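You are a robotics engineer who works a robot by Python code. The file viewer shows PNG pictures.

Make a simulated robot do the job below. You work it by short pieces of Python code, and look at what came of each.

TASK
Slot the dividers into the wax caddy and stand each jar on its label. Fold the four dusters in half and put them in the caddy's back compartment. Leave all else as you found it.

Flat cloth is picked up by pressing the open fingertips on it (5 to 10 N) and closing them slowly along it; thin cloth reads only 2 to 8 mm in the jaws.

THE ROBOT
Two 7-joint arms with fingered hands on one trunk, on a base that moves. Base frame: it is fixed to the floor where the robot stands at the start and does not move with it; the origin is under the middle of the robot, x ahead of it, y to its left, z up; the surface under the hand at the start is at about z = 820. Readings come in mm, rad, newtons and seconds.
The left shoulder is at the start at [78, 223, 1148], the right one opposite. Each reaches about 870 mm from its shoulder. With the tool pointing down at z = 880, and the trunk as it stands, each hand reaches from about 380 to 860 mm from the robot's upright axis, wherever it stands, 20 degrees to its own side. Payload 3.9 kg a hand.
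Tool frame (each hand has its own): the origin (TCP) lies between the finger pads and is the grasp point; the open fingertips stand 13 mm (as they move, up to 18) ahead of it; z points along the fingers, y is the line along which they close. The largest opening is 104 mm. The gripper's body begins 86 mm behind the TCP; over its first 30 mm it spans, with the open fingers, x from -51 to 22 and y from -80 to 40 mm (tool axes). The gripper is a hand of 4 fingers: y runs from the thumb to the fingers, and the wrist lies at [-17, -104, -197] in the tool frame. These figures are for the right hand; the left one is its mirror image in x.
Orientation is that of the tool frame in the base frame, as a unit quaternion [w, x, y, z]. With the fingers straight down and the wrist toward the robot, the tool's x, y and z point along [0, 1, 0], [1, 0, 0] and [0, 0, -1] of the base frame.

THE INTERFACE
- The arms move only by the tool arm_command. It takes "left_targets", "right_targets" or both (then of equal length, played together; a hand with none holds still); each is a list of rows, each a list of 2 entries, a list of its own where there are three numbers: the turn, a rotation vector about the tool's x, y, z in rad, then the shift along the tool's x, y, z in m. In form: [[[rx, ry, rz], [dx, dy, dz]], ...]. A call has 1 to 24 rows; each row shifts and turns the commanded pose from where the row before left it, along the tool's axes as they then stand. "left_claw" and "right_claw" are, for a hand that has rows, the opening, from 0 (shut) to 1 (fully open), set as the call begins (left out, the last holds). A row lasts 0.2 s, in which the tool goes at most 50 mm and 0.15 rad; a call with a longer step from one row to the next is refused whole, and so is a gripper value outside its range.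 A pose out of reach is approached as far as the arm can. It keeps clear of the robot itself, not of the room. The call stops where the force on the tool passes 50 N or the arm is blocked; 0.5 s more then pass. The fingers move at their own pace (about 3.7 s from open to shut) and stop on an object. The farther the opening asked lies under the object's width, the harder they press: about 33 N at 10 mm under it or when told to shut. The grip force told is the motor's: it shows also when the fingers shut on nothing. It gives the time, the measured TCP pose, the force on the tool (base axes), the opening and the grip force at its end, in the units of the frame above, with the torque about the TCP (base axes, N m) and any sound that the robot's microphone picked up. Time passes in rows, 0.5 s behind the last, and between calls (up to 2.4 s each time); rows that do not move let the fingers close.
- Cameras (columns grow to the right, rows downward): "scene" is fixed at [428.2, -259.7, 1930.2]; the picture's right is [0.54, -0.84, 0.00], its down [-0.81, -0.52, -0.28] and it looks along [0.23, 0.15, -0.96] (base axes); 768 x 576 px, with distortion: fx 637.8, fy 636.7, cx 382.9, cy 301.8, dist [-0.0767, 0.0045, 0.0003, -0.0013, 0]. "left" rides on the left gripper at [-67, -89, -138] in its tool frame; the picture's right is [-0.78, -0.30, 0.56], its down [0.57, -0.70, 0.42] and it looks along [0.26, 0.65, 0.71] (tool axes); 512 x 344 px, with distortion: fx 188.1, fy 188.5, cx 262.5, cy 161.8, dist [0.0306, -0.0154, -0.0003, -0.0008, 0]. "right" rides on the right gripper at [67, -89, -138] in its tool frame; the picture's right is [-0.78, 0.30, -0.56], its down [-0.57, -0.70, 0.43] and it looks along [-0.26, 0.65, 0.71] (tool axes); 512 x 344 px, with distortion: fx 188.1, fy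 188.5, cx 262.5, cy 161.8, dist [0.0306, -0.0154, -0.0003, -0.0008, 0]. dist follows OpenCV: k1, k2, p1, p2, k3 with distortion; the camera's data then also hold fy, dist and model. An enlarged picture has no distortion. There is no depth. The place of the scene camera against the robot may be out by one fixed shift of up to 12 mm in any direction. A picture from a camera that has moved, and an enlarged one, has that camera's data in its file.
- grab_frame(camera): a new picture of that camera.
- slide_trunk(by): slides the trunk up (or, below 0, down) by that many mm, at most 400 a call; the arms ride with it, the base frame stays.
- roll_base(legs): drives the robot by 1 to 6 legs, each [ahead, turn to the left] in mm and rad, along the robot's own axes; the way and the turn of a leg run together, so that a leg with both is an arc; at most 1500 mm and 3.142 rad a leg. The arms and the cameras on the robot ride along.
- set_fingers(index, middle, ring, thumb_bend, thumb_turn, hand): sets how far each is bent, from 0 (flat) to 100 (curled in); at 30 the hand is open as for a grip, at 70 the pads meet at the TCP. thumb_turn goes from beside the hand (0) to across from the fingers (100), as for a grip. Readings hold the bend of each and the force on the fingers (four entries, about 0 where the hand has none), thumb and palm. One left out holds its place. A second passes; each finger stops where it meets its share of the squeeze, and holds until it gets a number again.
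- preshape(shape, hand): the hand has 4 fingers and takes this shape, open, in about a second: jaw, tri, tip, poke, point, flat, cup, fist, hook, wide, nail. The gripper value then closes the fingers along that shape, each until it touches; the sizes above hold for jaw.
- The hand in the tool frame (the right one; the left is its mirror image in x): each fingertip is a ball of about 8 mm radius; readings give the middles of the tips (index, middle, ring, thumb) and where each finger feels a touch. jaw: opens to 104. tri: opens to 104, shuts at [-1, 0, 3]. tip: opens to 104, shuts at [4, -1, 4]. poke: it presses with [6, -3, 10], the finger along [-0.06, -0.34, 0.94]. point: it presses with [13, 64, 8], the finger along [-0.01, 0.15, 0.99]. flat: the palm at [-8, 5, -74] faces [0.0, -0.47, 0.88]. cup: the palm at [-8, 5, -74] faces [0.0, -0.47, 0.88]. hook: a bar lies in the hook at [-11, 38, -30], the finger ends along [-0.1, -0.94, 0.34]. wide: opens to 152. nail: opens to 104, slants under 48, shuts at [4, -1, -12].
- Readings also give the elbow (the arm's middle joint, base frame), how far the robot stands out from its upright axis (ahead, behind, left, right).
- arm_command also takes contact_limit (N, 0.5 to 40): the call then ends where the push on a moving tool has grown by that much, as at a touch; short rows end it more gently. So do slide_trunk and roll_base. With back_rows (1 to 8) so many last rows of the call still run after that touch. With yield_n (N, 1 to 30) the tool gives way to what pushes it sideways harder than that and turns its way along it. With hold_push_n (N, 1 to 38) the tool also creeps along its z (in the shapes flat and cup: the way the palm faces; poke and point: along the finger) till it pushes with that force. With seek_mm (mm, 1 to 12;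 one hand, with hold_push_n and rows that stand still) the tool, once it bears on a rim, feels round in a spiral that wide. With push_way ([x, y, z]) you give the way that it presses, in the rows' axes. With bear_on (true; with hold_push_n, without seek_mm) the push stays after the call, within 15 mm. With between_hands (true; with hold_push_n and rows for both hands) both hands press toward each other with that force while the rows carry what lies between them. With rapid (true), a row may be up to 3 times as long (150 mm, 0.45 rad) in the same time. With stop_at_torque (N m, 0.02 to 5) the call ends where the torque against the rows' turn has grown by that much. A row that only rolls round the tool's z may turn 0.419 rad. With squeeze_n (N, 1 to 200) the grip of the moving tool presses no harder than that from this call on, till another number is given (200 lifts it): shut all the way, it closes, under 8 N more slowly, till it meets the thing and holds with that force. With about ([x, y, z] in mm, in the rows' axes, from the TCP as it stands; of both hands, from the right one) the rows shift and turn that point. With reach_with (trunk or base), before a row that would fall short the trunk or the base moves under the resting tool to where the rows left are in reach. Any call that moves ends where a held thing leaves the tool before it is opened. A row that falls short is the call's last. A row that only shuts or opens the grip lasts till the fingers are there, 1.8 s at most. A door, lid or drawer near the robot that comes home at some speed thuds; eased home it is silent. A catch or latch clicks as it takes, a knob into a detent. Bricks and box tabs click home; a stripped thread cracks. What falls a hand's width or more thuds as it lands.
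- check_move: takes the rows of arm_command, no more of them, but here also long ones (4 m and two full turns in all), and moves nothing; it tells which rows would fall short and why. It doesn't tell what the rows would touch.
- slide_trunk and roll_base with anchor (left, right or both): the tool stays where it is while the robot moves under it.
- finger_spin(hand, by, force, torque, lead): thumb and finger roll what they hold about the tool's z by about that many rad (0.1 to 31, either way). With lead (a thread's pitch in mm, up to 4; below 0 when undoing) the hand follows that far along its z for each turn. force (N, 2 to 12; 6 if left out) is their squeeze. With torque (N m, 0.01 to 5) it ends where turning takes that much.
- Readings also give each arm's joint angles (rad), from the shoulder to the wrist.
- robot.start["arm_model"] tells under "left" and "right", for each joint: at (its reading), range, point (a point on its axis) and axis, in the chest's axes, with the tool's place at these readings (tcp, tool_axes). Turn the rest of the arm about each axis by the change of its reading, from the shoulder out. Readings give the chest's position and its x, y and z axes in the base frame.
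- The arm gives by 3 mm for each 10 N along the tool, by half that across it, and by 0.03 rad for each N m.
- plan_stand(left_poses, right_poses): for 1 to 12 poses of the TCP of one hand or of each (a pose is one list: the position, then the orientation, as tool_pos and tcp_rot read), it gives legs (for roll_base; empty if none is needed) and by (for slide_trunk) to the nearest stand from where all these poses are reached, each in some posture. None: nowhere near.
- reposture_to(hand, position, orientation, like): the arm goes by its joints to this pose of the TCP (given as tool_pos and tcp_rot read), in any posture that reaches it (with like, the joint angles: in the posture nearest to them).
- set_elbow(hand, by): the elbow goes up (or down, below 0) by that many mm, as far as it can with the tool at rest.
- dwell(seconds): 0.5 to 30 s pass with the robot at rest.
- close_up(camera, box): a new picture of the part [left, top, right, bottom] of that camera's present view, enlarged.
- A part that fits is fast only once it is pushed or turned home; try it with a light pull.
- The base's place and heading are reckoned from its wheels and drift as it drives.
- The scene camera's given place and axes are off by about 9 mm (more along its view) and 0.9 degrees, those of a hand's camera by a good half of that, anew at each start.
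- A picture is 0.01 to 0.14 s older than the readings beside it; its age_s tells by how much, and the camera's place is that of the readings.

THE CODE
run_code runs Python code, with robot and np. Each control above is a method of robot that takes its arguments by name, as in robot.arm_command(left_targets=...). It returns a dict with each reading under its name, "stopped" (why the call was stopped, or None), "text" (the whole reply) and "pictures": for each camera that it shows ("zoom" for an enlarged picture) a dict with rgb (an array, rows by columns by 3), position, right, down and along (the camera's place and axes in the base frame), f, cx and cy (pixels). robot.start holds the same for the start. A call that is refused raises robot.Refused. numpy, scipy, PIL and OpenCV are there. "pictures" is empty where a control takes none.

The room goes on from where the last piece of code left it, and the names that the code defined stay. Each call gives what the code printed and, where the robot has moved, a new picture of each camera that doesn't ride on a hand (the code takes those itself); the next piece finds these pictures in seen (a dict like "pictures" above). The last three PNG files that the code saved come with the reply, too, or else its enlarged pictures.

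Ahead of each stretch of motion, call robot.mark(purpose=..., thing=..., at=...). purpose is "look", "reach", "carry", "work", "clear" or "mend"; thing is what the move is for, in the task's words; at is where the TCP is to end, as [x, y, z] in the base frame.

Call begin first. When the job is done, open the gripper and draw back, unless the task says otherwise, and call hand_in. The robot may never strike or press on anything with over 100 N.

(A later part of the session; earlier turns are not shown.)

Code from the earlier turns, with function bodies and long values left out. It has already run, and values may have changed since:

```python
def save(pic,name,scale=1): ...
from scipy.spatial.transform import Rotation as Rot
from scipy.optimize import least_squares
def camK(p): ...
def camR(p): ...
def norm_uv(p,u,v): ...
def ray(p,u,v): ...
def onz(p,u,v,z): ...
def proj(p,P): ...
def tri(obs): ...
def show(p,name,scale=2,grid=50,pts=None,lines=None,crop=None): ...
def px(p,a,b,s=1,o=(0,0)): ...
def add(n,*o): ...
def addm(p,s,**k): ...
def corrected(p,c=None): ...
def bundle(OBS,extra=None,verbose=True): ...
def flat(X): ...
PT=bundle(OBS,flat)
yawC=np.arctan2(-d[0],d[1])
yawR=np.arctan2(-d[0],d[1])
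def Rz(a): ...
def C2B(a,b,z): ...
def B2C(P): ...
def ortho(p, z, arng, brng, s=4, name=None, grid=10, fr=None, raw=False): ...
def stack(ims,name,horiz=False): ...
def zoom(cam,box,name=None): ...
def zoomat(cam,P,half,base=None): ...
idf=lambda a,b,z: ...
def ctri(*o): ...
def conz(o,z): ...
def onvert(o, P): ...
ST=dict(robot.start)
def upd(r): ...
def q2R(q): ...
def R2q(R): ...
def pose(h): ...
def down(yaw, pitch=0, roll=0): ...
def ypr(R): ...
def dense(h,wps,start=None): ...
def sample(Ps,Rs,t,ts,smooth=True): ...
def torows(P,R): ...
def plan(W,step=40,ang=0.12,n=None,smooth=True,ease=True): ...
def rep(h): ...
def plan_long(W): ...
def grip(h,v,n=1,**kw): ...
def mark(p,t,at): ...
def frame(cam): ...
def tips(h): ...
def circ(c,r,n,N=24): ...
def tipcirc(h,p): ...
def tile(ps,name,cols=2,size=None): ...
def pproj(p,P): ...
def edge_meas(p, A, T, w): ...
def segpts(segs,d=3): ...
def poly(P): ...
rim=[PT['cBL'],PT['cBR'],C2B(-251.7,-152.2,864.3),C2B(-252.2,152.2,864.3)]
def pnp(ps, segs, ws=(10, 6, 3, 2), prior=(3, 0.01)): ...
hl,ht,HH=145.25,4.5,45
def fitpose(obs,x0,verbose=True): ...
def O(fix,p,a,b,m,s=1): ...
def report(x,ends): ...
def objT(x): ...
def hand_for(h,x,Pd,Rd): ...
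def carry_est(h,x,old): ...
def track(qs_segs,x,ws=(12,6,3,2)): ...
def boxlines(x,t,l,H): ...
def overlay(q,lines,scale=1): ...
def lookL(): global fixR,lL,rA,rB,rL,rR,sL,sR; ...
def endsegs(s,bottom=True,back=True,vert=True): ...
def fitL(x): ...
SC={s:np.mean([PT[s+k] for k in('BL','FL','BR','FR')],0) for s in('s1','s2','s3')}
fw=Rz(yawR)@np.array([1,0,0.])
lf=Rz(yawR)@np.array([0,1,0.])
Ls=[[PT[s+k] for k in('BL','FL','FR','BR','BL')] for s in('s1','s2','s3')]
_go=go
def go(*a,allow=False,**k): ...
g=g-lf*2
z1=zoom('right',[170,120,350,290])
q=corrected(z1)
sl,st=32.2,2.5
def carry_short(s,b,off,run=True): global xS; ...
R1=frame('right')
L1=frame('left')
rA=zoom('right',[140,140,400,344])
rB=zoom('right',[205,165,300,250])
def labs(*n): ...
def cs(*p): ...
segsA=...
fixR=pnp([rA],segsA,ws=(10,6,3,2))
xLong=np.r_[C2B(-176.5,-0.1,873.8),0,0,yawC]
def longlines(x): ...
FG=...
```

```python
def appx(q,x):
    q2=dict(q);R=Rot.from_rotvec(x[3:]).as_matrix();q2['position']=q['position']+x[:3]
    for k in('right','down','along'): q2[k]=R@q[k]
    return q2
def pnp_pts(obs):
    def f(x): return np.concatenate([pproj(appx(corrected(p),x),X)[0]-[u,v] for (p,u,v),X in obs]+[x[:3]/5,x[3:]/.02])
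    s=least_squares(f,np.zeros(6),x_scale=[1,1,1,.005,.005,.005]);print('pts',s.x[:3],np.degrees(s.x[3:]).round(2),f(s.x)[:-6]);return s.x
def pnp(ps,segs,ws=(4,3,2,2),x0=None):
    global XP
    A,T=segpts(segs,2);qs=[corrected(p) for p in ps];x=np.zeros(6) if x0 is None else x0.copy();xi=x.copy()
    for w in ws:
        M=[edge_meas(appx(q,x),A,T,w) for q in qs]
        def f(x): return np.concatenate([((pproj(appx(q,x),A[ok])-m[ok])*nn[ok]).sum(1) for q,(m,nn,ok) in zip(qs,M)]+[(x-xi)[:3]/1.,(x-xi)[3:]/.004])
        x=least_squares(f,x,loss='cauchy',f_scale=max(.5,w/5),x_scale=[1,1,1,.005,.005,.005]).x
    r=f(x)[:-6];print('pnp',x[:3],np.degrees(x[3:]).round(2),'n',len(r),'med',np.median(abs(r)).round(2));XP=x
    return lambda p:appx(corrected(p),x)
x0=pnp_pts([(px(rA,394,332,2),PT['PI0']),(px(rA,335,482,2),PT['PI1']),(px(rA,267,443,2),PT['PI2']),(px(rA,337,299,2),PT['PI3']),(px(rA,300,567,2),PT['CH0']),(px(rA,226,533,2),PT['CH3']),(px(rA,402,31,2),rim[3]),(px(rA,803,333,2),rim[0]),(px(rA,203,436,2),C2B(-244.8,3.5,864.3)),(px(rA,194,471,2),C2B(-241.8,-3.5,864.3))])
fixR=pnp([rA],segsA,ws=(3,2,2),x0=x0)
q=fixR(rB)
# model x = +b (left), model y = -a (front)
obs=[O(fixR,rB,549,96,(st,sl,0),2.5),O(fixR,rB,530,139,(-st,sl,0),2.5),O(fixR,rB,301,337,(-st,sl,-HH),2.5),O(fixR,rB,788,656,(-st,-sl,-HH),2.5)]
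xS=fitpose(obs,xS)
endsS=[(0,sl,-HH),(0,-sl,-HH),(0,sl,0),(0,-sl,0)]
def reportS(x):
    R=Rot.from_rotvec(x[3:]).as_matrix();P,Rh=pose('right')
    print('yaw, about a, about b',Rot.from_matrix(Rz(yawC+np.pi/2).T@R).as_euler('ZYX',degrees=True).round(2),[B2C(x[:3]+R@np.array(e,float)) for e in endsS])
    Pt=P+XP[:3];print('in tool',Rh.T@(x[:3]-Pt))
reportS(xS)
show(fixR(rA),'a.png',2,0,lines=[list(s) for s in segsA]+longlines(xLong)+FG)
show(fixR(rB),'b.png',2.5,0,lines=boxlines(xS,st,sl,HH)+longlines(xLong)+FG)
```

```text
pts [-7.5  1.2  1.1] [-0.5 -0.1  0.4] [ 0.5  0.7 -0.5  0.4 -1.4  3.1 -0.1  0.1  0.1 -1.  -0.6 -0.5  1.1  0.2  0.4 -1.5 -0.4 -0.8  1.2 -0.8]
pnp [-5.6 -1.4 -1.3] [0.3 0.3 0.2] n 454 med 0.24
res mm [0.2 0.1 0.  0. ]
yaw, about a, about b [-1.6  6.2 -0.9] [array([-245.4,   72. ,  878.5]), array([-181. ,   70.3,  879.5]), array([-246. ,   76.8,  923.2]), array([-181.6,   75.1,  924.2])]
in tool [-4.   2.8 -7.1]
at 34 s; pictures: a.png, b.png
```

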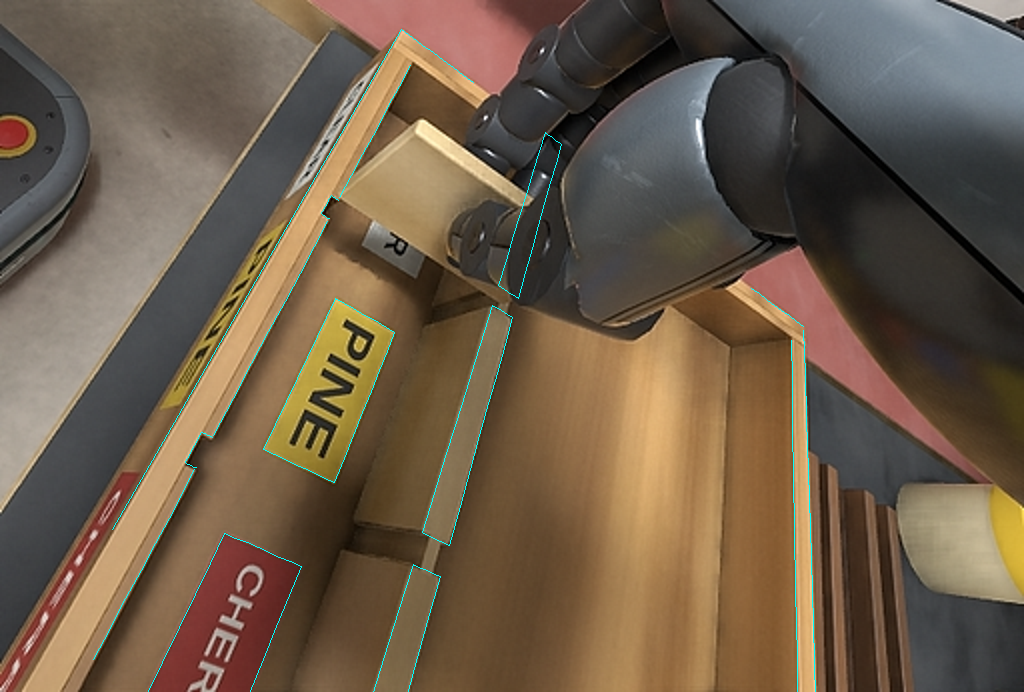

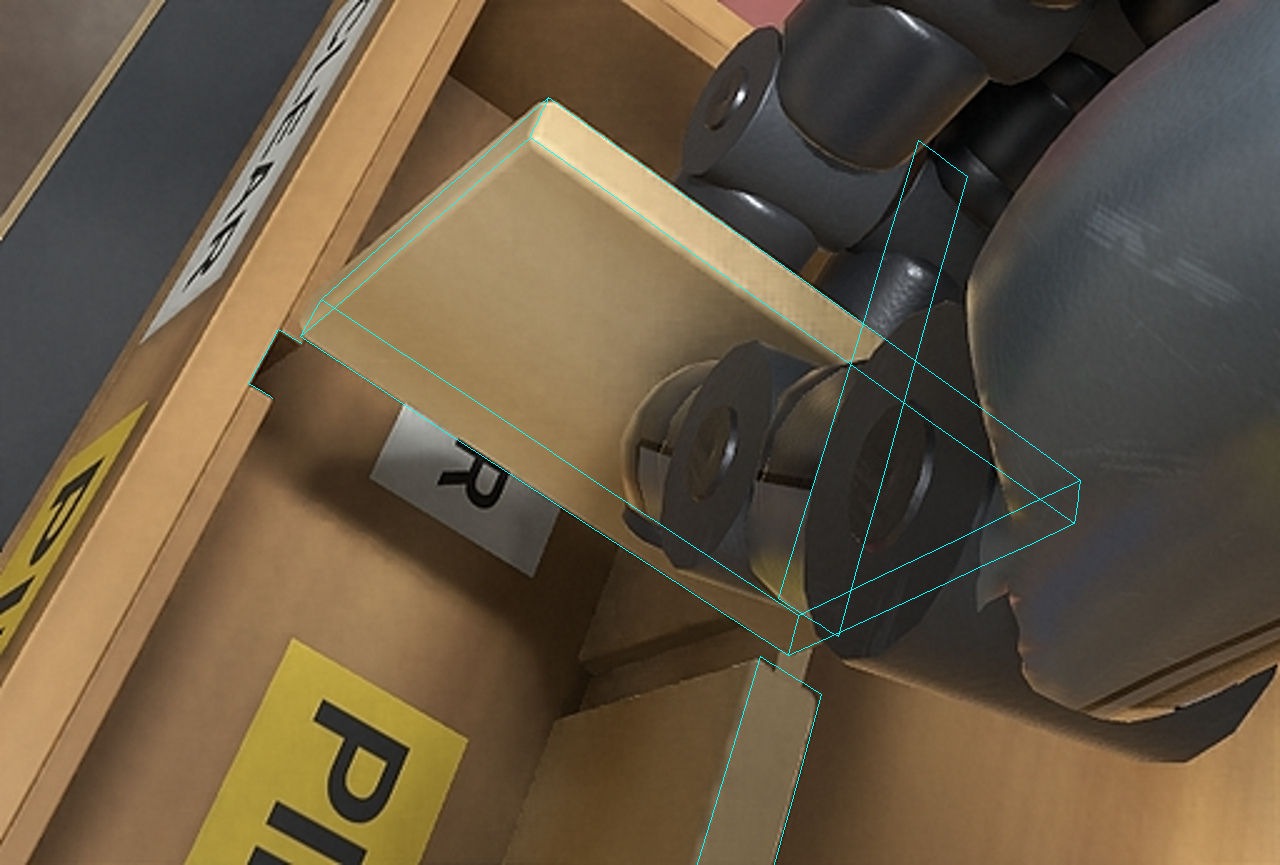

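```python
zs=zoomat('scene',(SC['s2']+SC['s3'])/2,64)
R2B=lambda a,b,z: np.array([SC['s2'][0],SC['s2'][1],0])+Rz(yawR)@np.array([a,b,z])
im=ortho(zs,871.6,(-15,12),(-135,40),8,None,5,R2B); 
zl=zoomat('scene',C2B(-176,-100,870),64)
im2=ortho(zl,873.5,(-195,-160),(-155,-55),12,None,5)
stack([im,im2],'a.png')
```

```text
at 34 s; pictures: a.png
```

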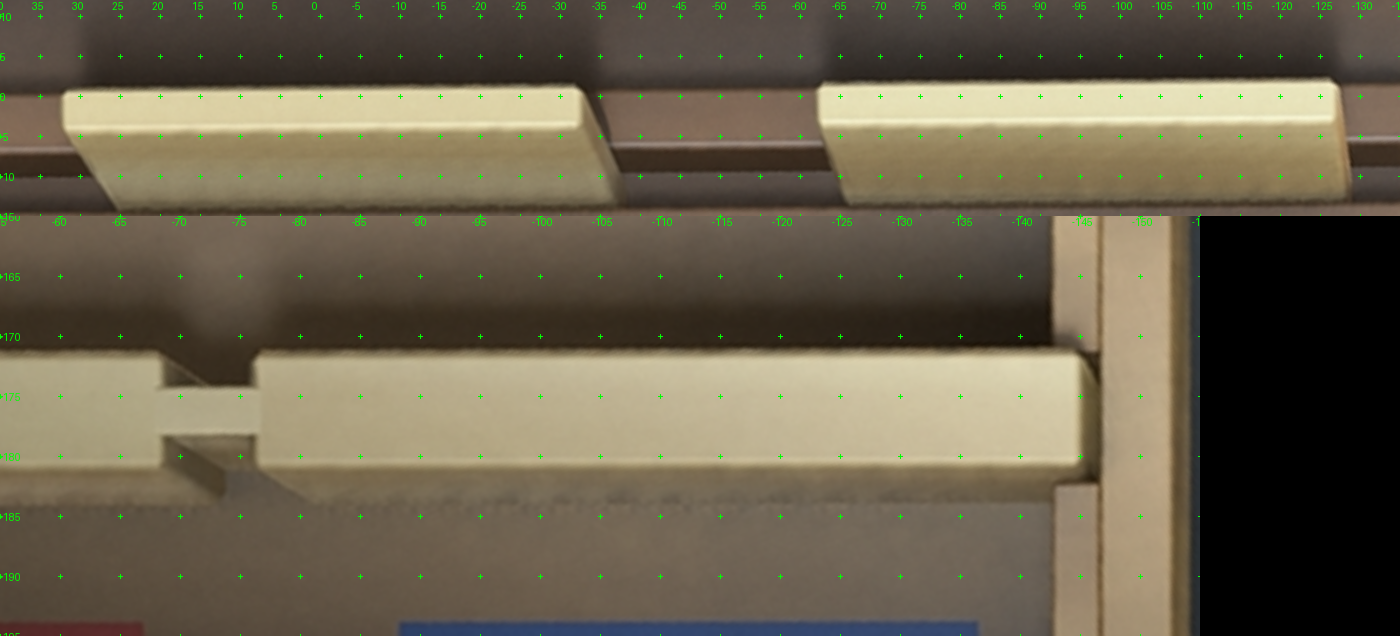

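```python
sl,st,rr=32.35,2.5,0.9
def sil_model(H=45,back=(-45,-42)):
    t,l,h0,h1=st-rr,sl-rr,-rr,-H+rr
    E=[((t,l-1,h0),(t,-8,h0),(1,0,1)),((t,l,h0-1),(t,l,h1+1),(1,1,0)),((-t,l-1,h1),(-t,-l+1,h1),(-1,0,-1)),((t-.3,l,h1),(-t+.3,l,h1),(0,1,-1)),((-t,-l,h1+.5),(-t,-l,h1+3.),(-1,-1,0))]
    A=[];T=[];N=[];I=[]
    for k,(a,b,n) in enumerate(E):
        a=np.array(a);b=np.array(b);L=np.linalg.norm(b-a)
        for s in np.linspace(0,1,max(6,int(L/1.))): A.append(a+s*(b-a));T.append((b-a)/L);N.append(n);I.append(k)
    return np.array(A),np.array(T),np.array(N,float),np.array(I)
def sil(q,x,M):
    Po,Ro=objT(x);A=Po+M[0]@Ro.T;T=M[1]@Ro.T;N=M[2]@Ro.T
    m=np.cross(T,A-q['position']);m/=np.linalg.norm(m,axis=1)[:,None];m*=np.sign((m*N).sum(1))[:,None]
    return A+rr*m,T
def trackS(q,x,H=45,ws=(6,4,3,2),prior=None):
    M=sil_model(H)
    for w in ws:
        m,nn,ok=edge_meas(q,*sil(q,x,M),w)
        def f(x): return np.concatenate([((pproj(q,sil(q,x,M)[0])-m)*nn).sum(1)[ok]]+([prior(x)] if prior else []))
        x=least_squares(f,x,loss='cauchy',f_scale=max(.4,w/5),x_scale=[1,1,1,.01,.01,.01]).x
    r=f(x)[:ok.sum()];print('med by edge',[round(float(np.median(r[M[3][ok]==k])),2) if (M[3][ok]==k).any() else None for k in range(5)],round(float(np.median(abs(r))),2));return x
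q=fixR(rB)
for H in (44.5,45,45.5):
    x=trackS(q,xS,H);reportS(x)
xS=trackS(q,xS)
show(q,'b.png',2.5,0,pts=sil(q,xS,sil_model())[0],lines=longlines(xLong)+FG)
```

```text
med by edge [0.0, -0.02, 0.0, 0.64, 0.02] 0.02
yaw, about a, about b [-1.1  6.1  0. ] [array([-247.7,   69.1,  883.4]), array([-183.3,   67.9,  883.3]), array([-247.6,   73.9,  928.1]), array([-183.2,   72.7,  928.1])]
in tool [ -2.4   0.1 -11.5]
med by edge [-0.0, -0.03, -0.0, 0.64, 0.01] 0.01
yaw, about a, about b [-1.2  5.5 -0.2] [array([-247.6,   69.4,  883.5]), array([-183.3,   68. ,  883.7]), array([-247.7,   73.7,  928.3]), array([-183.3,   72.4,  928.4])]
in tool [ -2.3  -0.1 -11.8]
med by edge [-0.0, -0.02, -0.0, 0.67, -0.01] 0.01
yaw, about a, about b [-1.3  5.  -0.3] [array([-247.6,   69.6,  883.7]), array([-183.2,   68.1,  884. ]), array([-247.8,   73.6,  928.5]), array([-183.4,   72.1,  928.9])]
in tool [ -2.3  -0.3 -12.1]
med by edge [-0.0, -0.03, -0.0, 0.64, 0.01] 0.01
at 34 s; pictures: b.png
```

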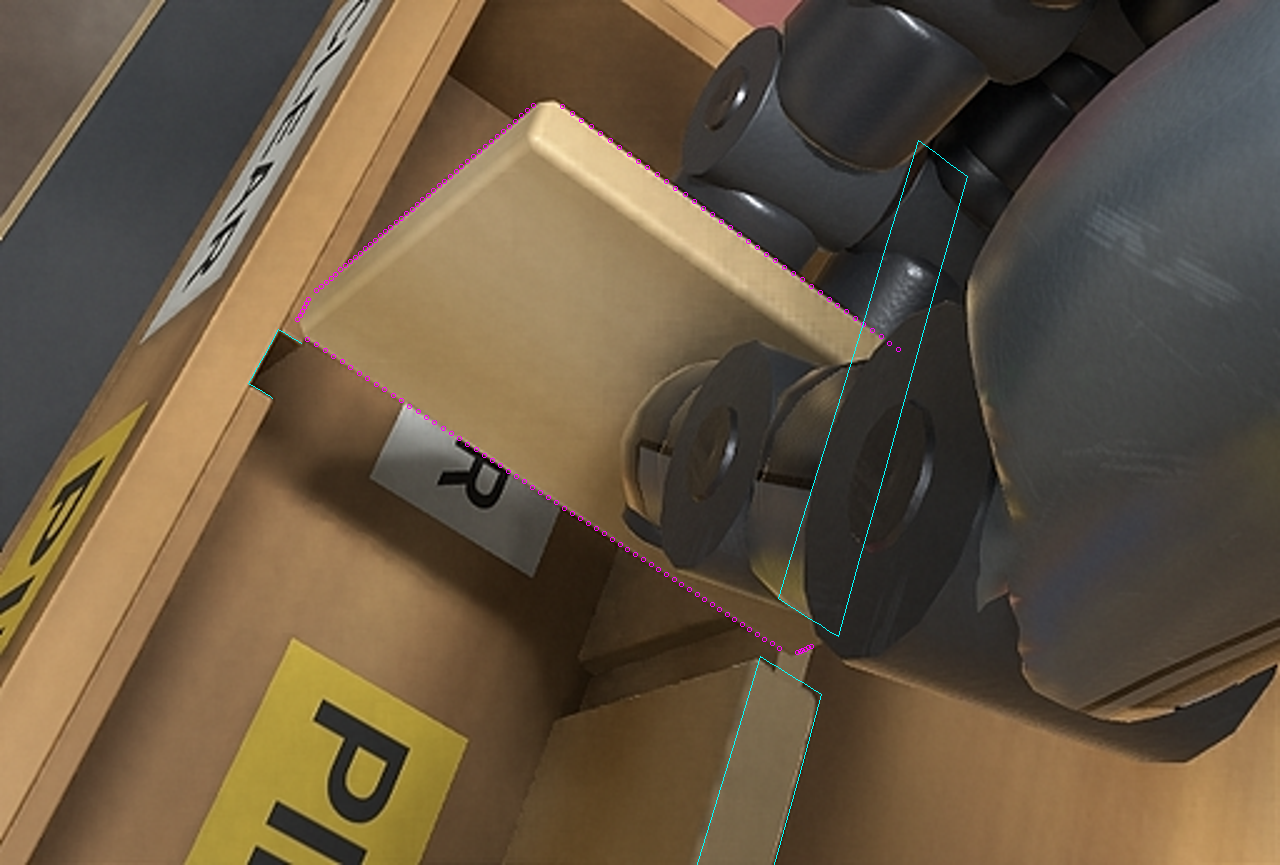

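```python
XP_c=XP.copy()
s2n=lambda a,b,z=871.8:R2B(a,b,z)
S2=[s2n(0.7,31.6),s2n(-4.3,31.6),s2n(-4.0,-32.9),s2n(1.0,-32.9)];S3=[s2n(1.4,-62.4),s2n(-3.6,-62.4),s2n(-3.2,-127.1),s2n(1.8,-127.1)]
x0=pnp_pts([(px(z1,746,452,2),S2[0]),(px(z1,742,472,2),S2[1]),(px(z1,910,589,2),S2[2]),(px(z1,913,570,2),S2[3]),(px(z1,982,615,2),S3[0]),(px(z1,979,633,2),S3[1]),(px(z1,54,345,2),C2B(0,142.3,864.3)),(px(z1,14,400,2),C2B(-10,142.3,864.3))])
segs=cs((0,140,864.3),(0,0,864.3))+[(S2[0],S2[3]),(S2[0],S2[1]),(S2[2],S2[3]),(S3[0],S3[3])]
fx=pnp([z1],segs,ws=(2,2),x0=x0);q1=fx(z1)
print('cam above top',q1['position'][2]-872, 'now cam z',fixR(rB)['position'][2],'=> top now',fixR(rB)['position'][2]-(q1['position'][2]-872))
show(q1,'a.png',2,0,lines=[list(s) for s in segs])
# corner of s1 in camera frame then, and carried to now
for (a,b),(a2,b2) in (((440,225),(549,98)),):
    Xc=onz(q1,*px(z1,a,b,2)[1:],871.7); loc=camR(q1).T@(Xc-q1['position']);q=fixR(rB)
    Xn=q['position']+camR(q)@loc; print(B2C(Xn),pproj(q,Xn)*2.5)
XP=XP_c
```

```text
pts [ 0.7  2.2 -1. ] [0.1 0.6 0.4] [-0.7  0.1  0.1 -0.2  1.2 -0.3 -0.5 -0.6 -1.2 -0.   0.9  0.8  1.2 -0.4 -1.   0.5]
pnp [ 1.4  1.6 -1.9] [0.1 0.6 0.3] n 114 med 0.11
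cam above top 132.83098252199852 now cam z 1057.5138656913682 => top now 924.6828831693697
[-247.5   76.2  925.8] [[536.8 101.1]]
at 34 s; pictures: a.png
```

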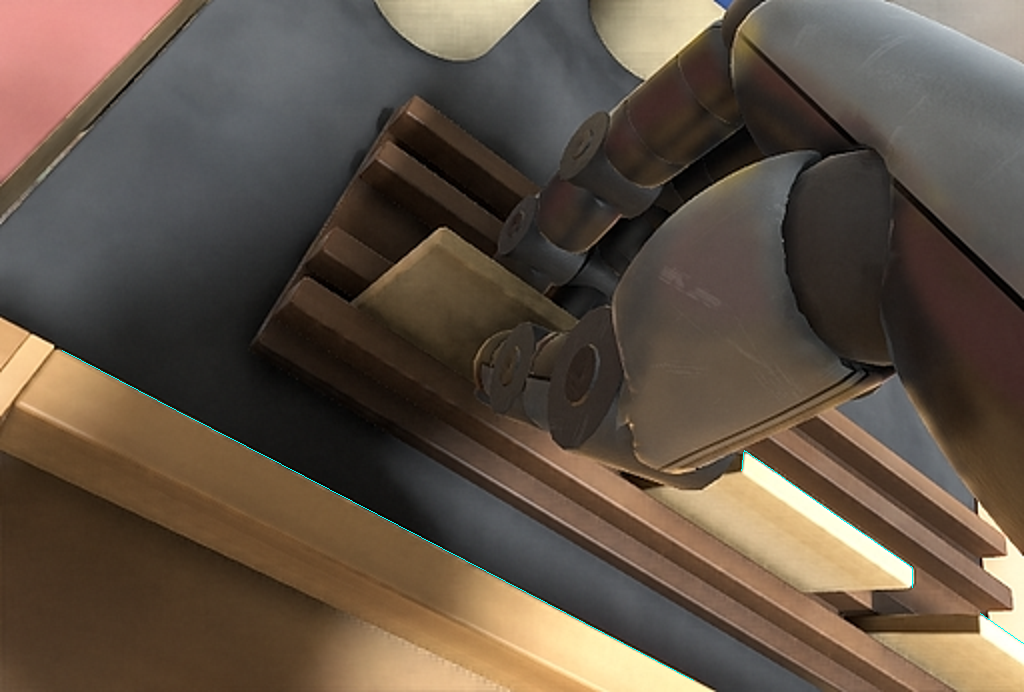

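```python
def toprior(z): return lambda x: np.array([(x[2]-z)/0.05])
q=fixR(rB); xS=trackS(q,xS,prior=toprior(926.2)); reportS(xS)
def camT(q): return q['position'],camR(q)
relS=(camR(q).T@(xS[:3]-q['position']),camR(q).T@objT(xS)[1])
def fromrel(q): return np.r_[q['position']+camR(q)@relS[0],Rot.from_matrix(camR(q)@relS[1]).as_rotvec()]
Pd,Rd=hand_for('right',xS,C2B(-211.5,72.6,876.8+45),Rz(yawC+np.pi/2))
mark('carry','short divider',Pd)
go(right=[(Pd,Rd)],n=3); print(Pd,ypr(Rd))
def lookS(segs,box=[140,140,400,344]):
    global rA,rB,fixR,xS
    rA=zoom('right',box); rB=zoom('right',[205,165,300,250])
    fixR=pnp([rA],segs,x0=XP,ws=(4,3,2,2)); q=fixR(rB); x=fromrel(q); reportS(x)
    xS=trackS(q,x,prior=toprior(x[2]),ws=(3,2)); reportS(xS)
    show(fixR(rA),'a.png',2,0,lines=[list(s) for s in segs]+longlines(xLong)+FG)
    show(q,'b.png',2.5,0,pts=sil(q,xS,sil_model())[0][::3],lines=longlines(xLong)+FG)
lookS(segsA)
```

```text
med by edge [-0.0, -0.03, -0.0, 0.6, -0.03] 0.01
yaw, about a, about b [-1.2  5.6 -0.1] [array([-247.7,   69.4,  883.5]), array([-183.3,   68. ,  883.6]), array([-247.7,   73.8,  928.2]), array([-183.3,   72.4,  928.4])]
in tool [ -2.4  -0.1 -11.8]
right [415.4  -1.4 911.2] [101.27, -5.62, -0.21] F [0.0, -0.2, -0.2] M [0.03, 0.01, 0.0] gap 2.5 grip 14.9 elb [275.0, -418.9, 1056.0]
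["right joints allow a turn about the tool's z of: [1.92, -1.92]"]
[414.8  -1.8 911.4] [101.32, -5.54, -0.43]
pnp [-5.7 -1.2 -1.1] [0.2 0.2 0.2] n 434 med 0.22
yaw, about a, about b [0.  0.  0.2] [array([-243.2,   72.6,  876.7]), array([-178.8,   72.6,  876.5]), array([-243. ,   72.6,  921.7]), array([-178.6,   72.6,  921.5])]
in tool [ -2.4  -0.6 -11.6]
med by edge [-0.01, 0.0, -0.02, 0.4, -0.04] 0.02
yaw, about a, about b [-0.  -0.   0.2] [array([-243.2,   72.7,  876.7]), array([-178.8,   72.6,  876.5]), array([-243. ,   72.7,  921.7]), array([-178.6,   72.6,  921.5])]
in tool [ -2.4  -0.6 -11.6]
at 35 s; pictures: scene, a.png, b.png
```

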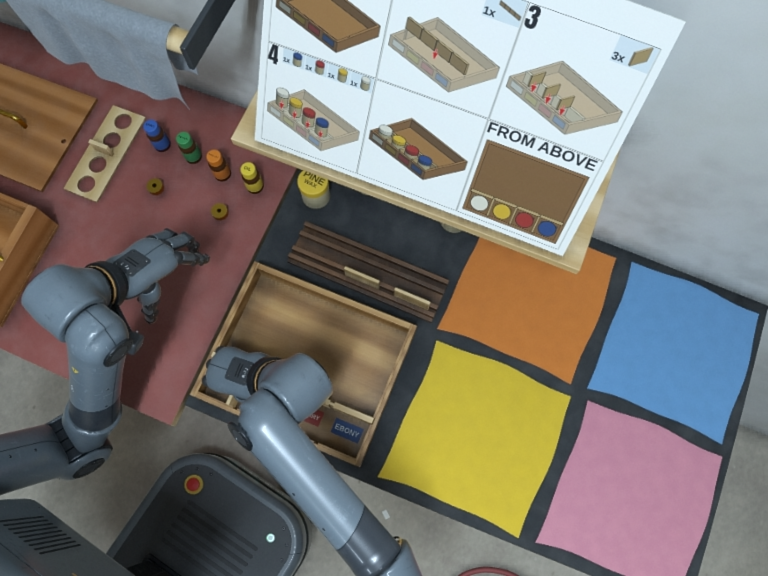

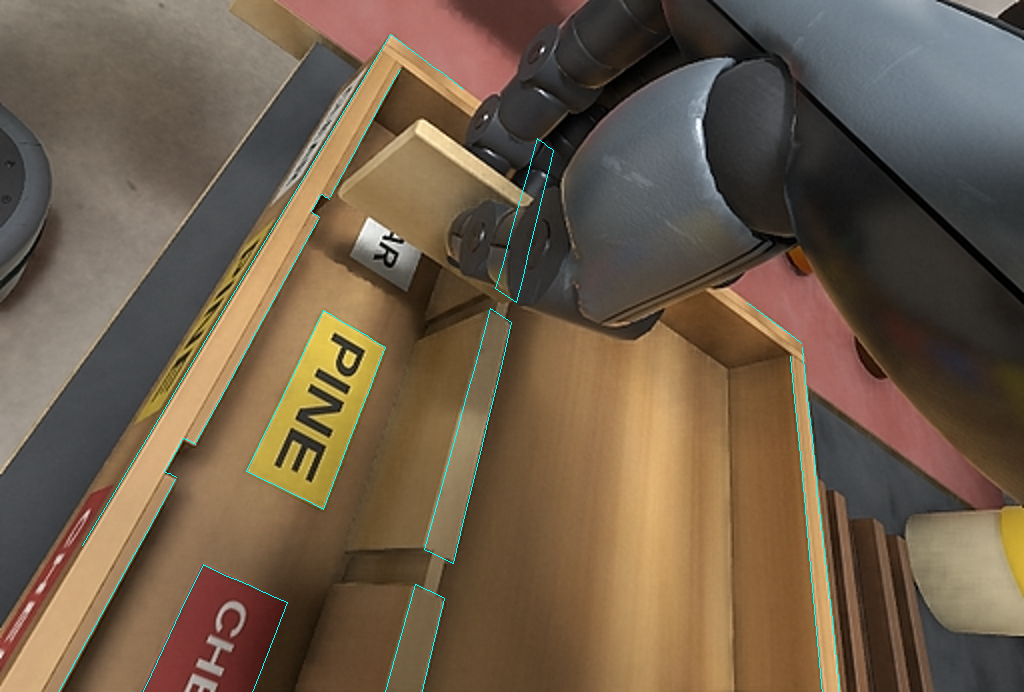

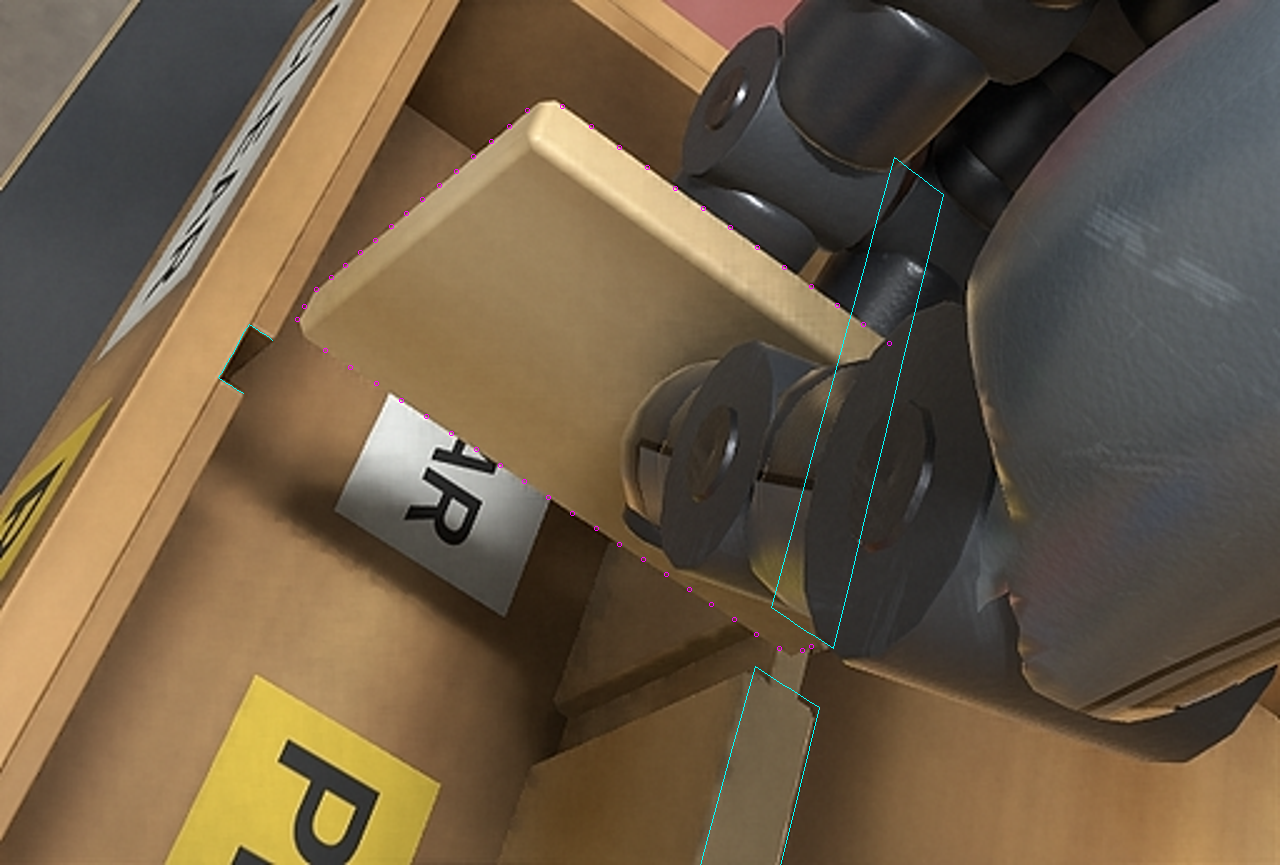

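```python
P,R=pose('right');P1=P+Rz(yawC)@np.array([-1.0,-0.7,0])
mark('work','short divider',P1-[0,0,47])
r=go(right=[(P1-[0,0,0.3],R),(P1-[0,0,8],R)],step=1.5,smooth=False,ease=False,contact_limit=2.5)
lookS(segsA)
```

```text
right [414.3  -2.6 903.1] [101.27, -5.51, -0.2] F [0.1, -0.2, 0.0] M [0.02, 0.01, 0.0] gap 2.2 grip 15.3 elb [271.9, -420.1, 1053.0]
["right joints allow a turn about the tool's z of: [1.92, -1.92]"]
pnp [-5.9 -1.2 -1.1] [0.2 0.2 0.1] n 433 med 0.21
yaw, about a, about b [-0.1  0.1  0.3] [array([-244.5,   71.8,  868.7]), array([-180.1,   71.7,  868.4]), array([-244.2,   71.9,  913.7]), array([-179.8,   71.8,  913.4])]
in tool [ -2.6  -0.5 -11.6]
med by edge [0.03, -0.02, -0.01, 0.21, 0.17] 0.02
yaw, about a, about b [ 0.1 -0.3  0.3] [array([-244.4,   71.7,  868.7]), array([-180. ,   71.8,  868.4]), array([-244.2,   71.5,  913.7]), array([-179.8,   71.6,  913.4])]
in tool [ -2.7  -0.7 -11.6]
at 36 s; pictures: scene, a.png, b.png
```

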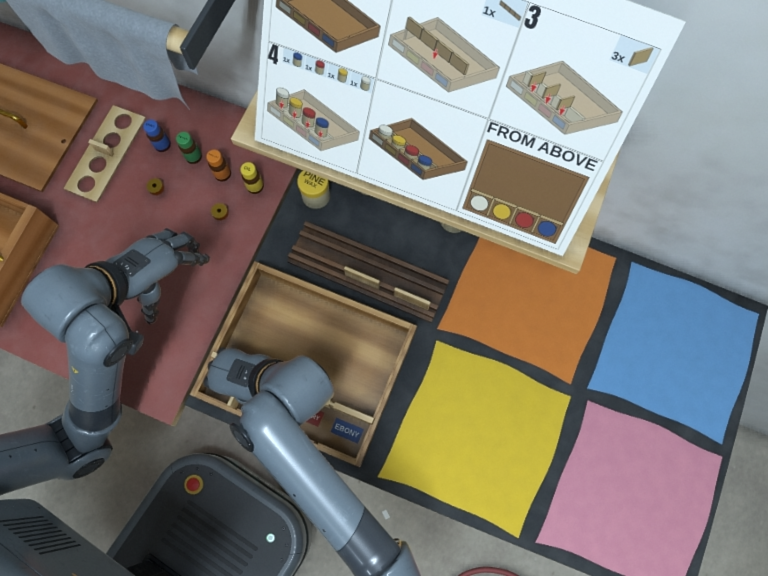

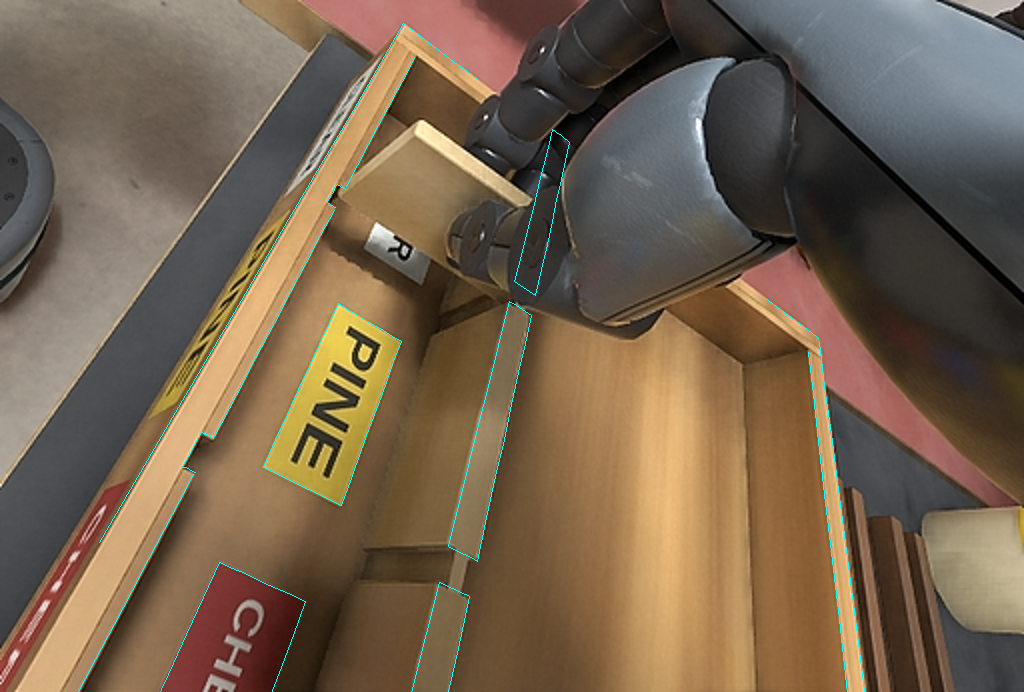

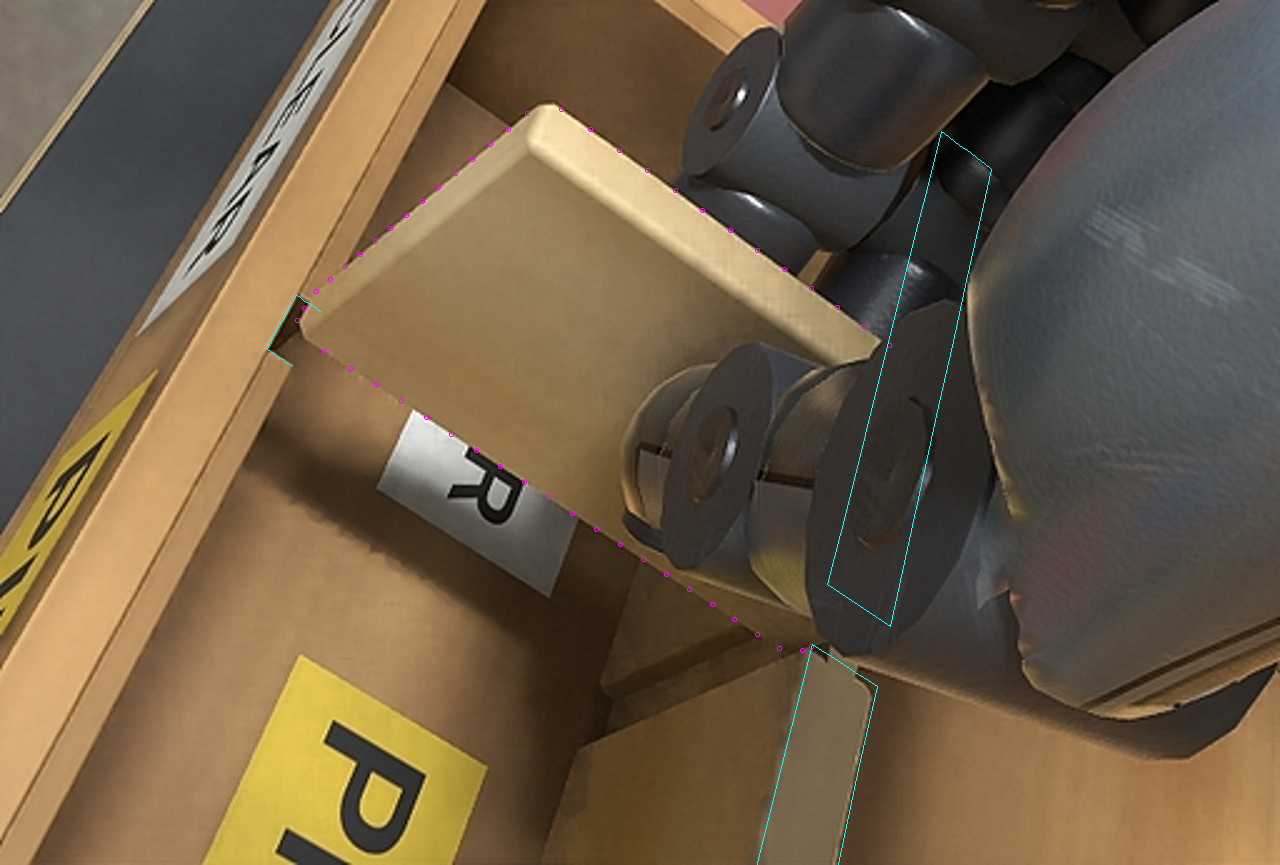

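```python
P,R=pose('right');P1=P+Rz(yawC)@np.array([0.4,0.3,0])
r=go(right=[(P1-[0,0,0.5],R),(P1-[0,0,8],R)],step=1.8,smooth=False,ease=False,contact_limit=2.5)
if not r['stopped']:
    P,R=pose('right')
    r=go(right=[(P-[0,0,36],R)],step=4,smooth=False,ease=False,contact_limit=5)
lookS(segsA)
```

```text
right [414.9  -2.1 895.7] [101.16, -5.51, -0.19] F [-0.3, -0.1, 0.0] M [-0.02, -0.01, 0.01] gap 1.9 grip 15.0 elb [272.0, -419.0, 1050.2]
["right joints allow a turn about the tool's z of: [1.92, -1.92]"]
STOPPED stopped in row 9 (right hand): the force on the tool changed by as much as was asked; the commanded pose now lies on the row's line, as far along as the tool got
right [414.8  -2.3 863.7] [101.27, -5.51, -0.2] F [0.2, -0.2, 1.6] M [0.0, 0.0, 0.01] gap 2.2 grip 14.7 elb [265.9, -416.9, 1037.2]
["right joints allow a turn about the tool's z of: [2.094, -2.269]", "stopped in row 9 (right hand): the force on the tool changed by as much as was asked; the commanded pose now lies on the row's line, as far along as the tool got"]
pnp [-6.2 -0.9 -0.7] [0.1 0.3 0.1] n 350 med 0.25
yaw, about a, about b [-0.1  0.2  0.3] [array([-244.2,   72. ,  829.4]), array([-179.8,   71.9,  829.1]), array([-243.9,   72.2,  874.4]), array([-179.6,   72. ,  874.1])]
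in tool [ -2.6  -0.7 -11.4]
med by edge [0.01, -0.13, -0.01, 0.12, None] 0.26
yaw, about a, about b [1.4 1.  0.8] [array([-244.5,   70.5,  829.7]), array([-180.2,   72.1,  828.8]), array([-243.9,   71.3,  874.7]), array([-179.5,   72.9,  873.8])]
in tool [ -2.6  -0.7 -11.4]
at 40 s; pictures: scene, a.png, b.png
```

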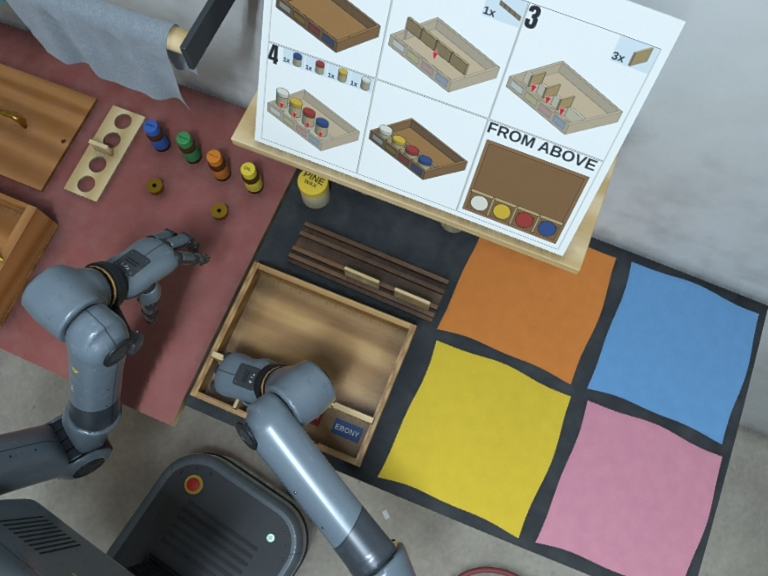

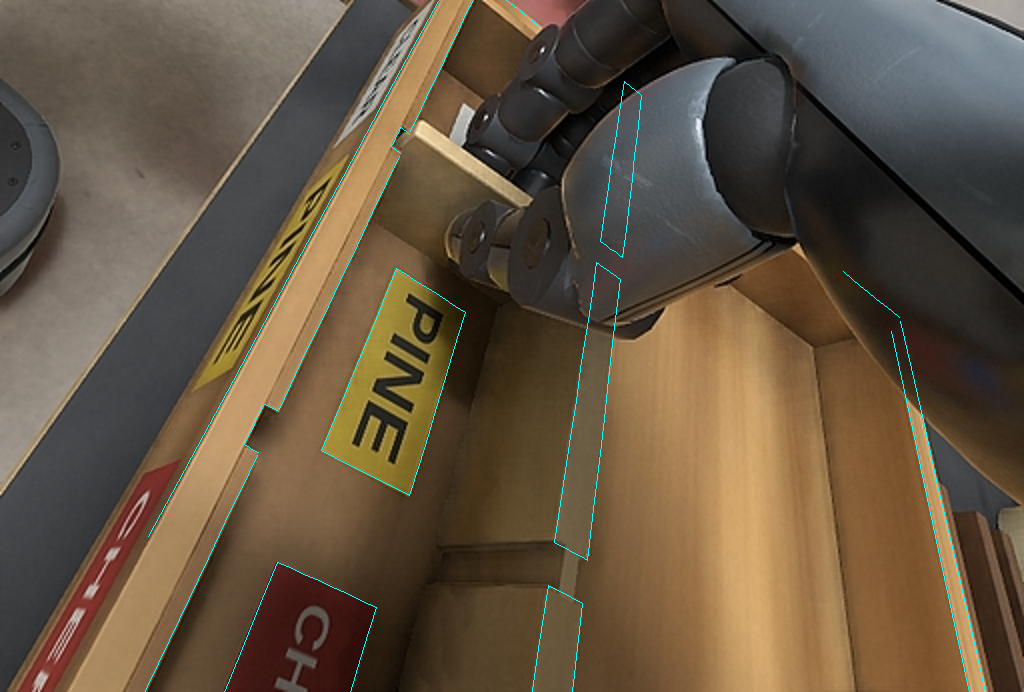

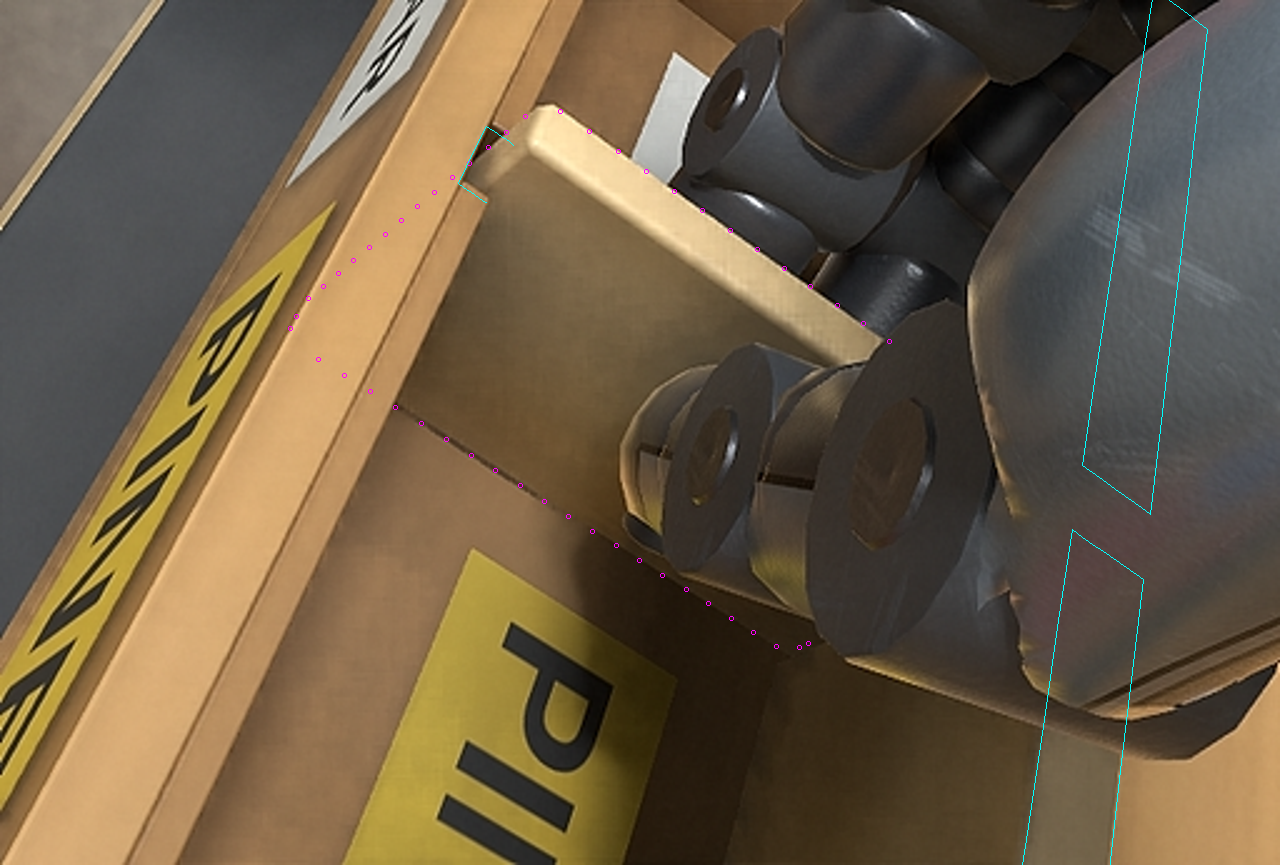

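```python
Pslot,Rslot=pose('right')
pt=np.radians(5.5); print(ypr(down(yawC+np.pi/2,pt)))
def fetch_short(a,b):
    P,R=pose('right')
    mark('clear','short divider',P+[0,0,35])
    grip('right',0.22,n=1)
    g=R2B(a+2.2,b-0.3,865.5); Rg=down(yawR,pt)
    mark('reach','short divider',g)
    go(right=[(P+[0,0,28],R),(P+[14,0,46],down(yawC+np.pi/2-0.1,pt)),((P+g)/2+[0,0,55],down(yawC+np.pi/4,pt)),(g+[-8,0,42],Rg),(g+[0,0,22],Rg)],step=35,ang=0.135)
    z1=zoom('right',[170,120,350,290]); q=corrected(z1)
    show(q,'a.png',2,0,lines=[S2+S2[:1],S3+S3[:1]]+tipcirc('right',q))
    return g,Rg
g,Rg=fetch_short(-1.65,-0.65)
```

```text
[100.11, -5.5, 0.0]
right [414.9  -2.2 863.2] [101.27, -5.51, -0.2] F [0.0, -0.1, 0.1] M [0.0, -0.01, 0.0] gap 22.9 grip 0.1 elb [265.9, -416.9, 1037.2]
[[8.1, 18.7, 4.1], [-11.4, 19.2, 4.2], [-30.2, -6.0, -55.3], [-0.2, -20.1, 3.2]] [0.0, 0.1, 0.0, 0.1, 0.1, 0.0] None
right [686.2 -60.1 887.9] [8.93, -5.46, 0.14] F [0.0, 0.2, -0.2] M [-0.02, -0.01, -0.01] gap 22.9 grip 0.1 elb [320.0, -338.9, 1026.0]
["right joints allow a turn about the tool's z of: [1.745, -1.745]"]
at 46 s; pictures: scene, a.png
```

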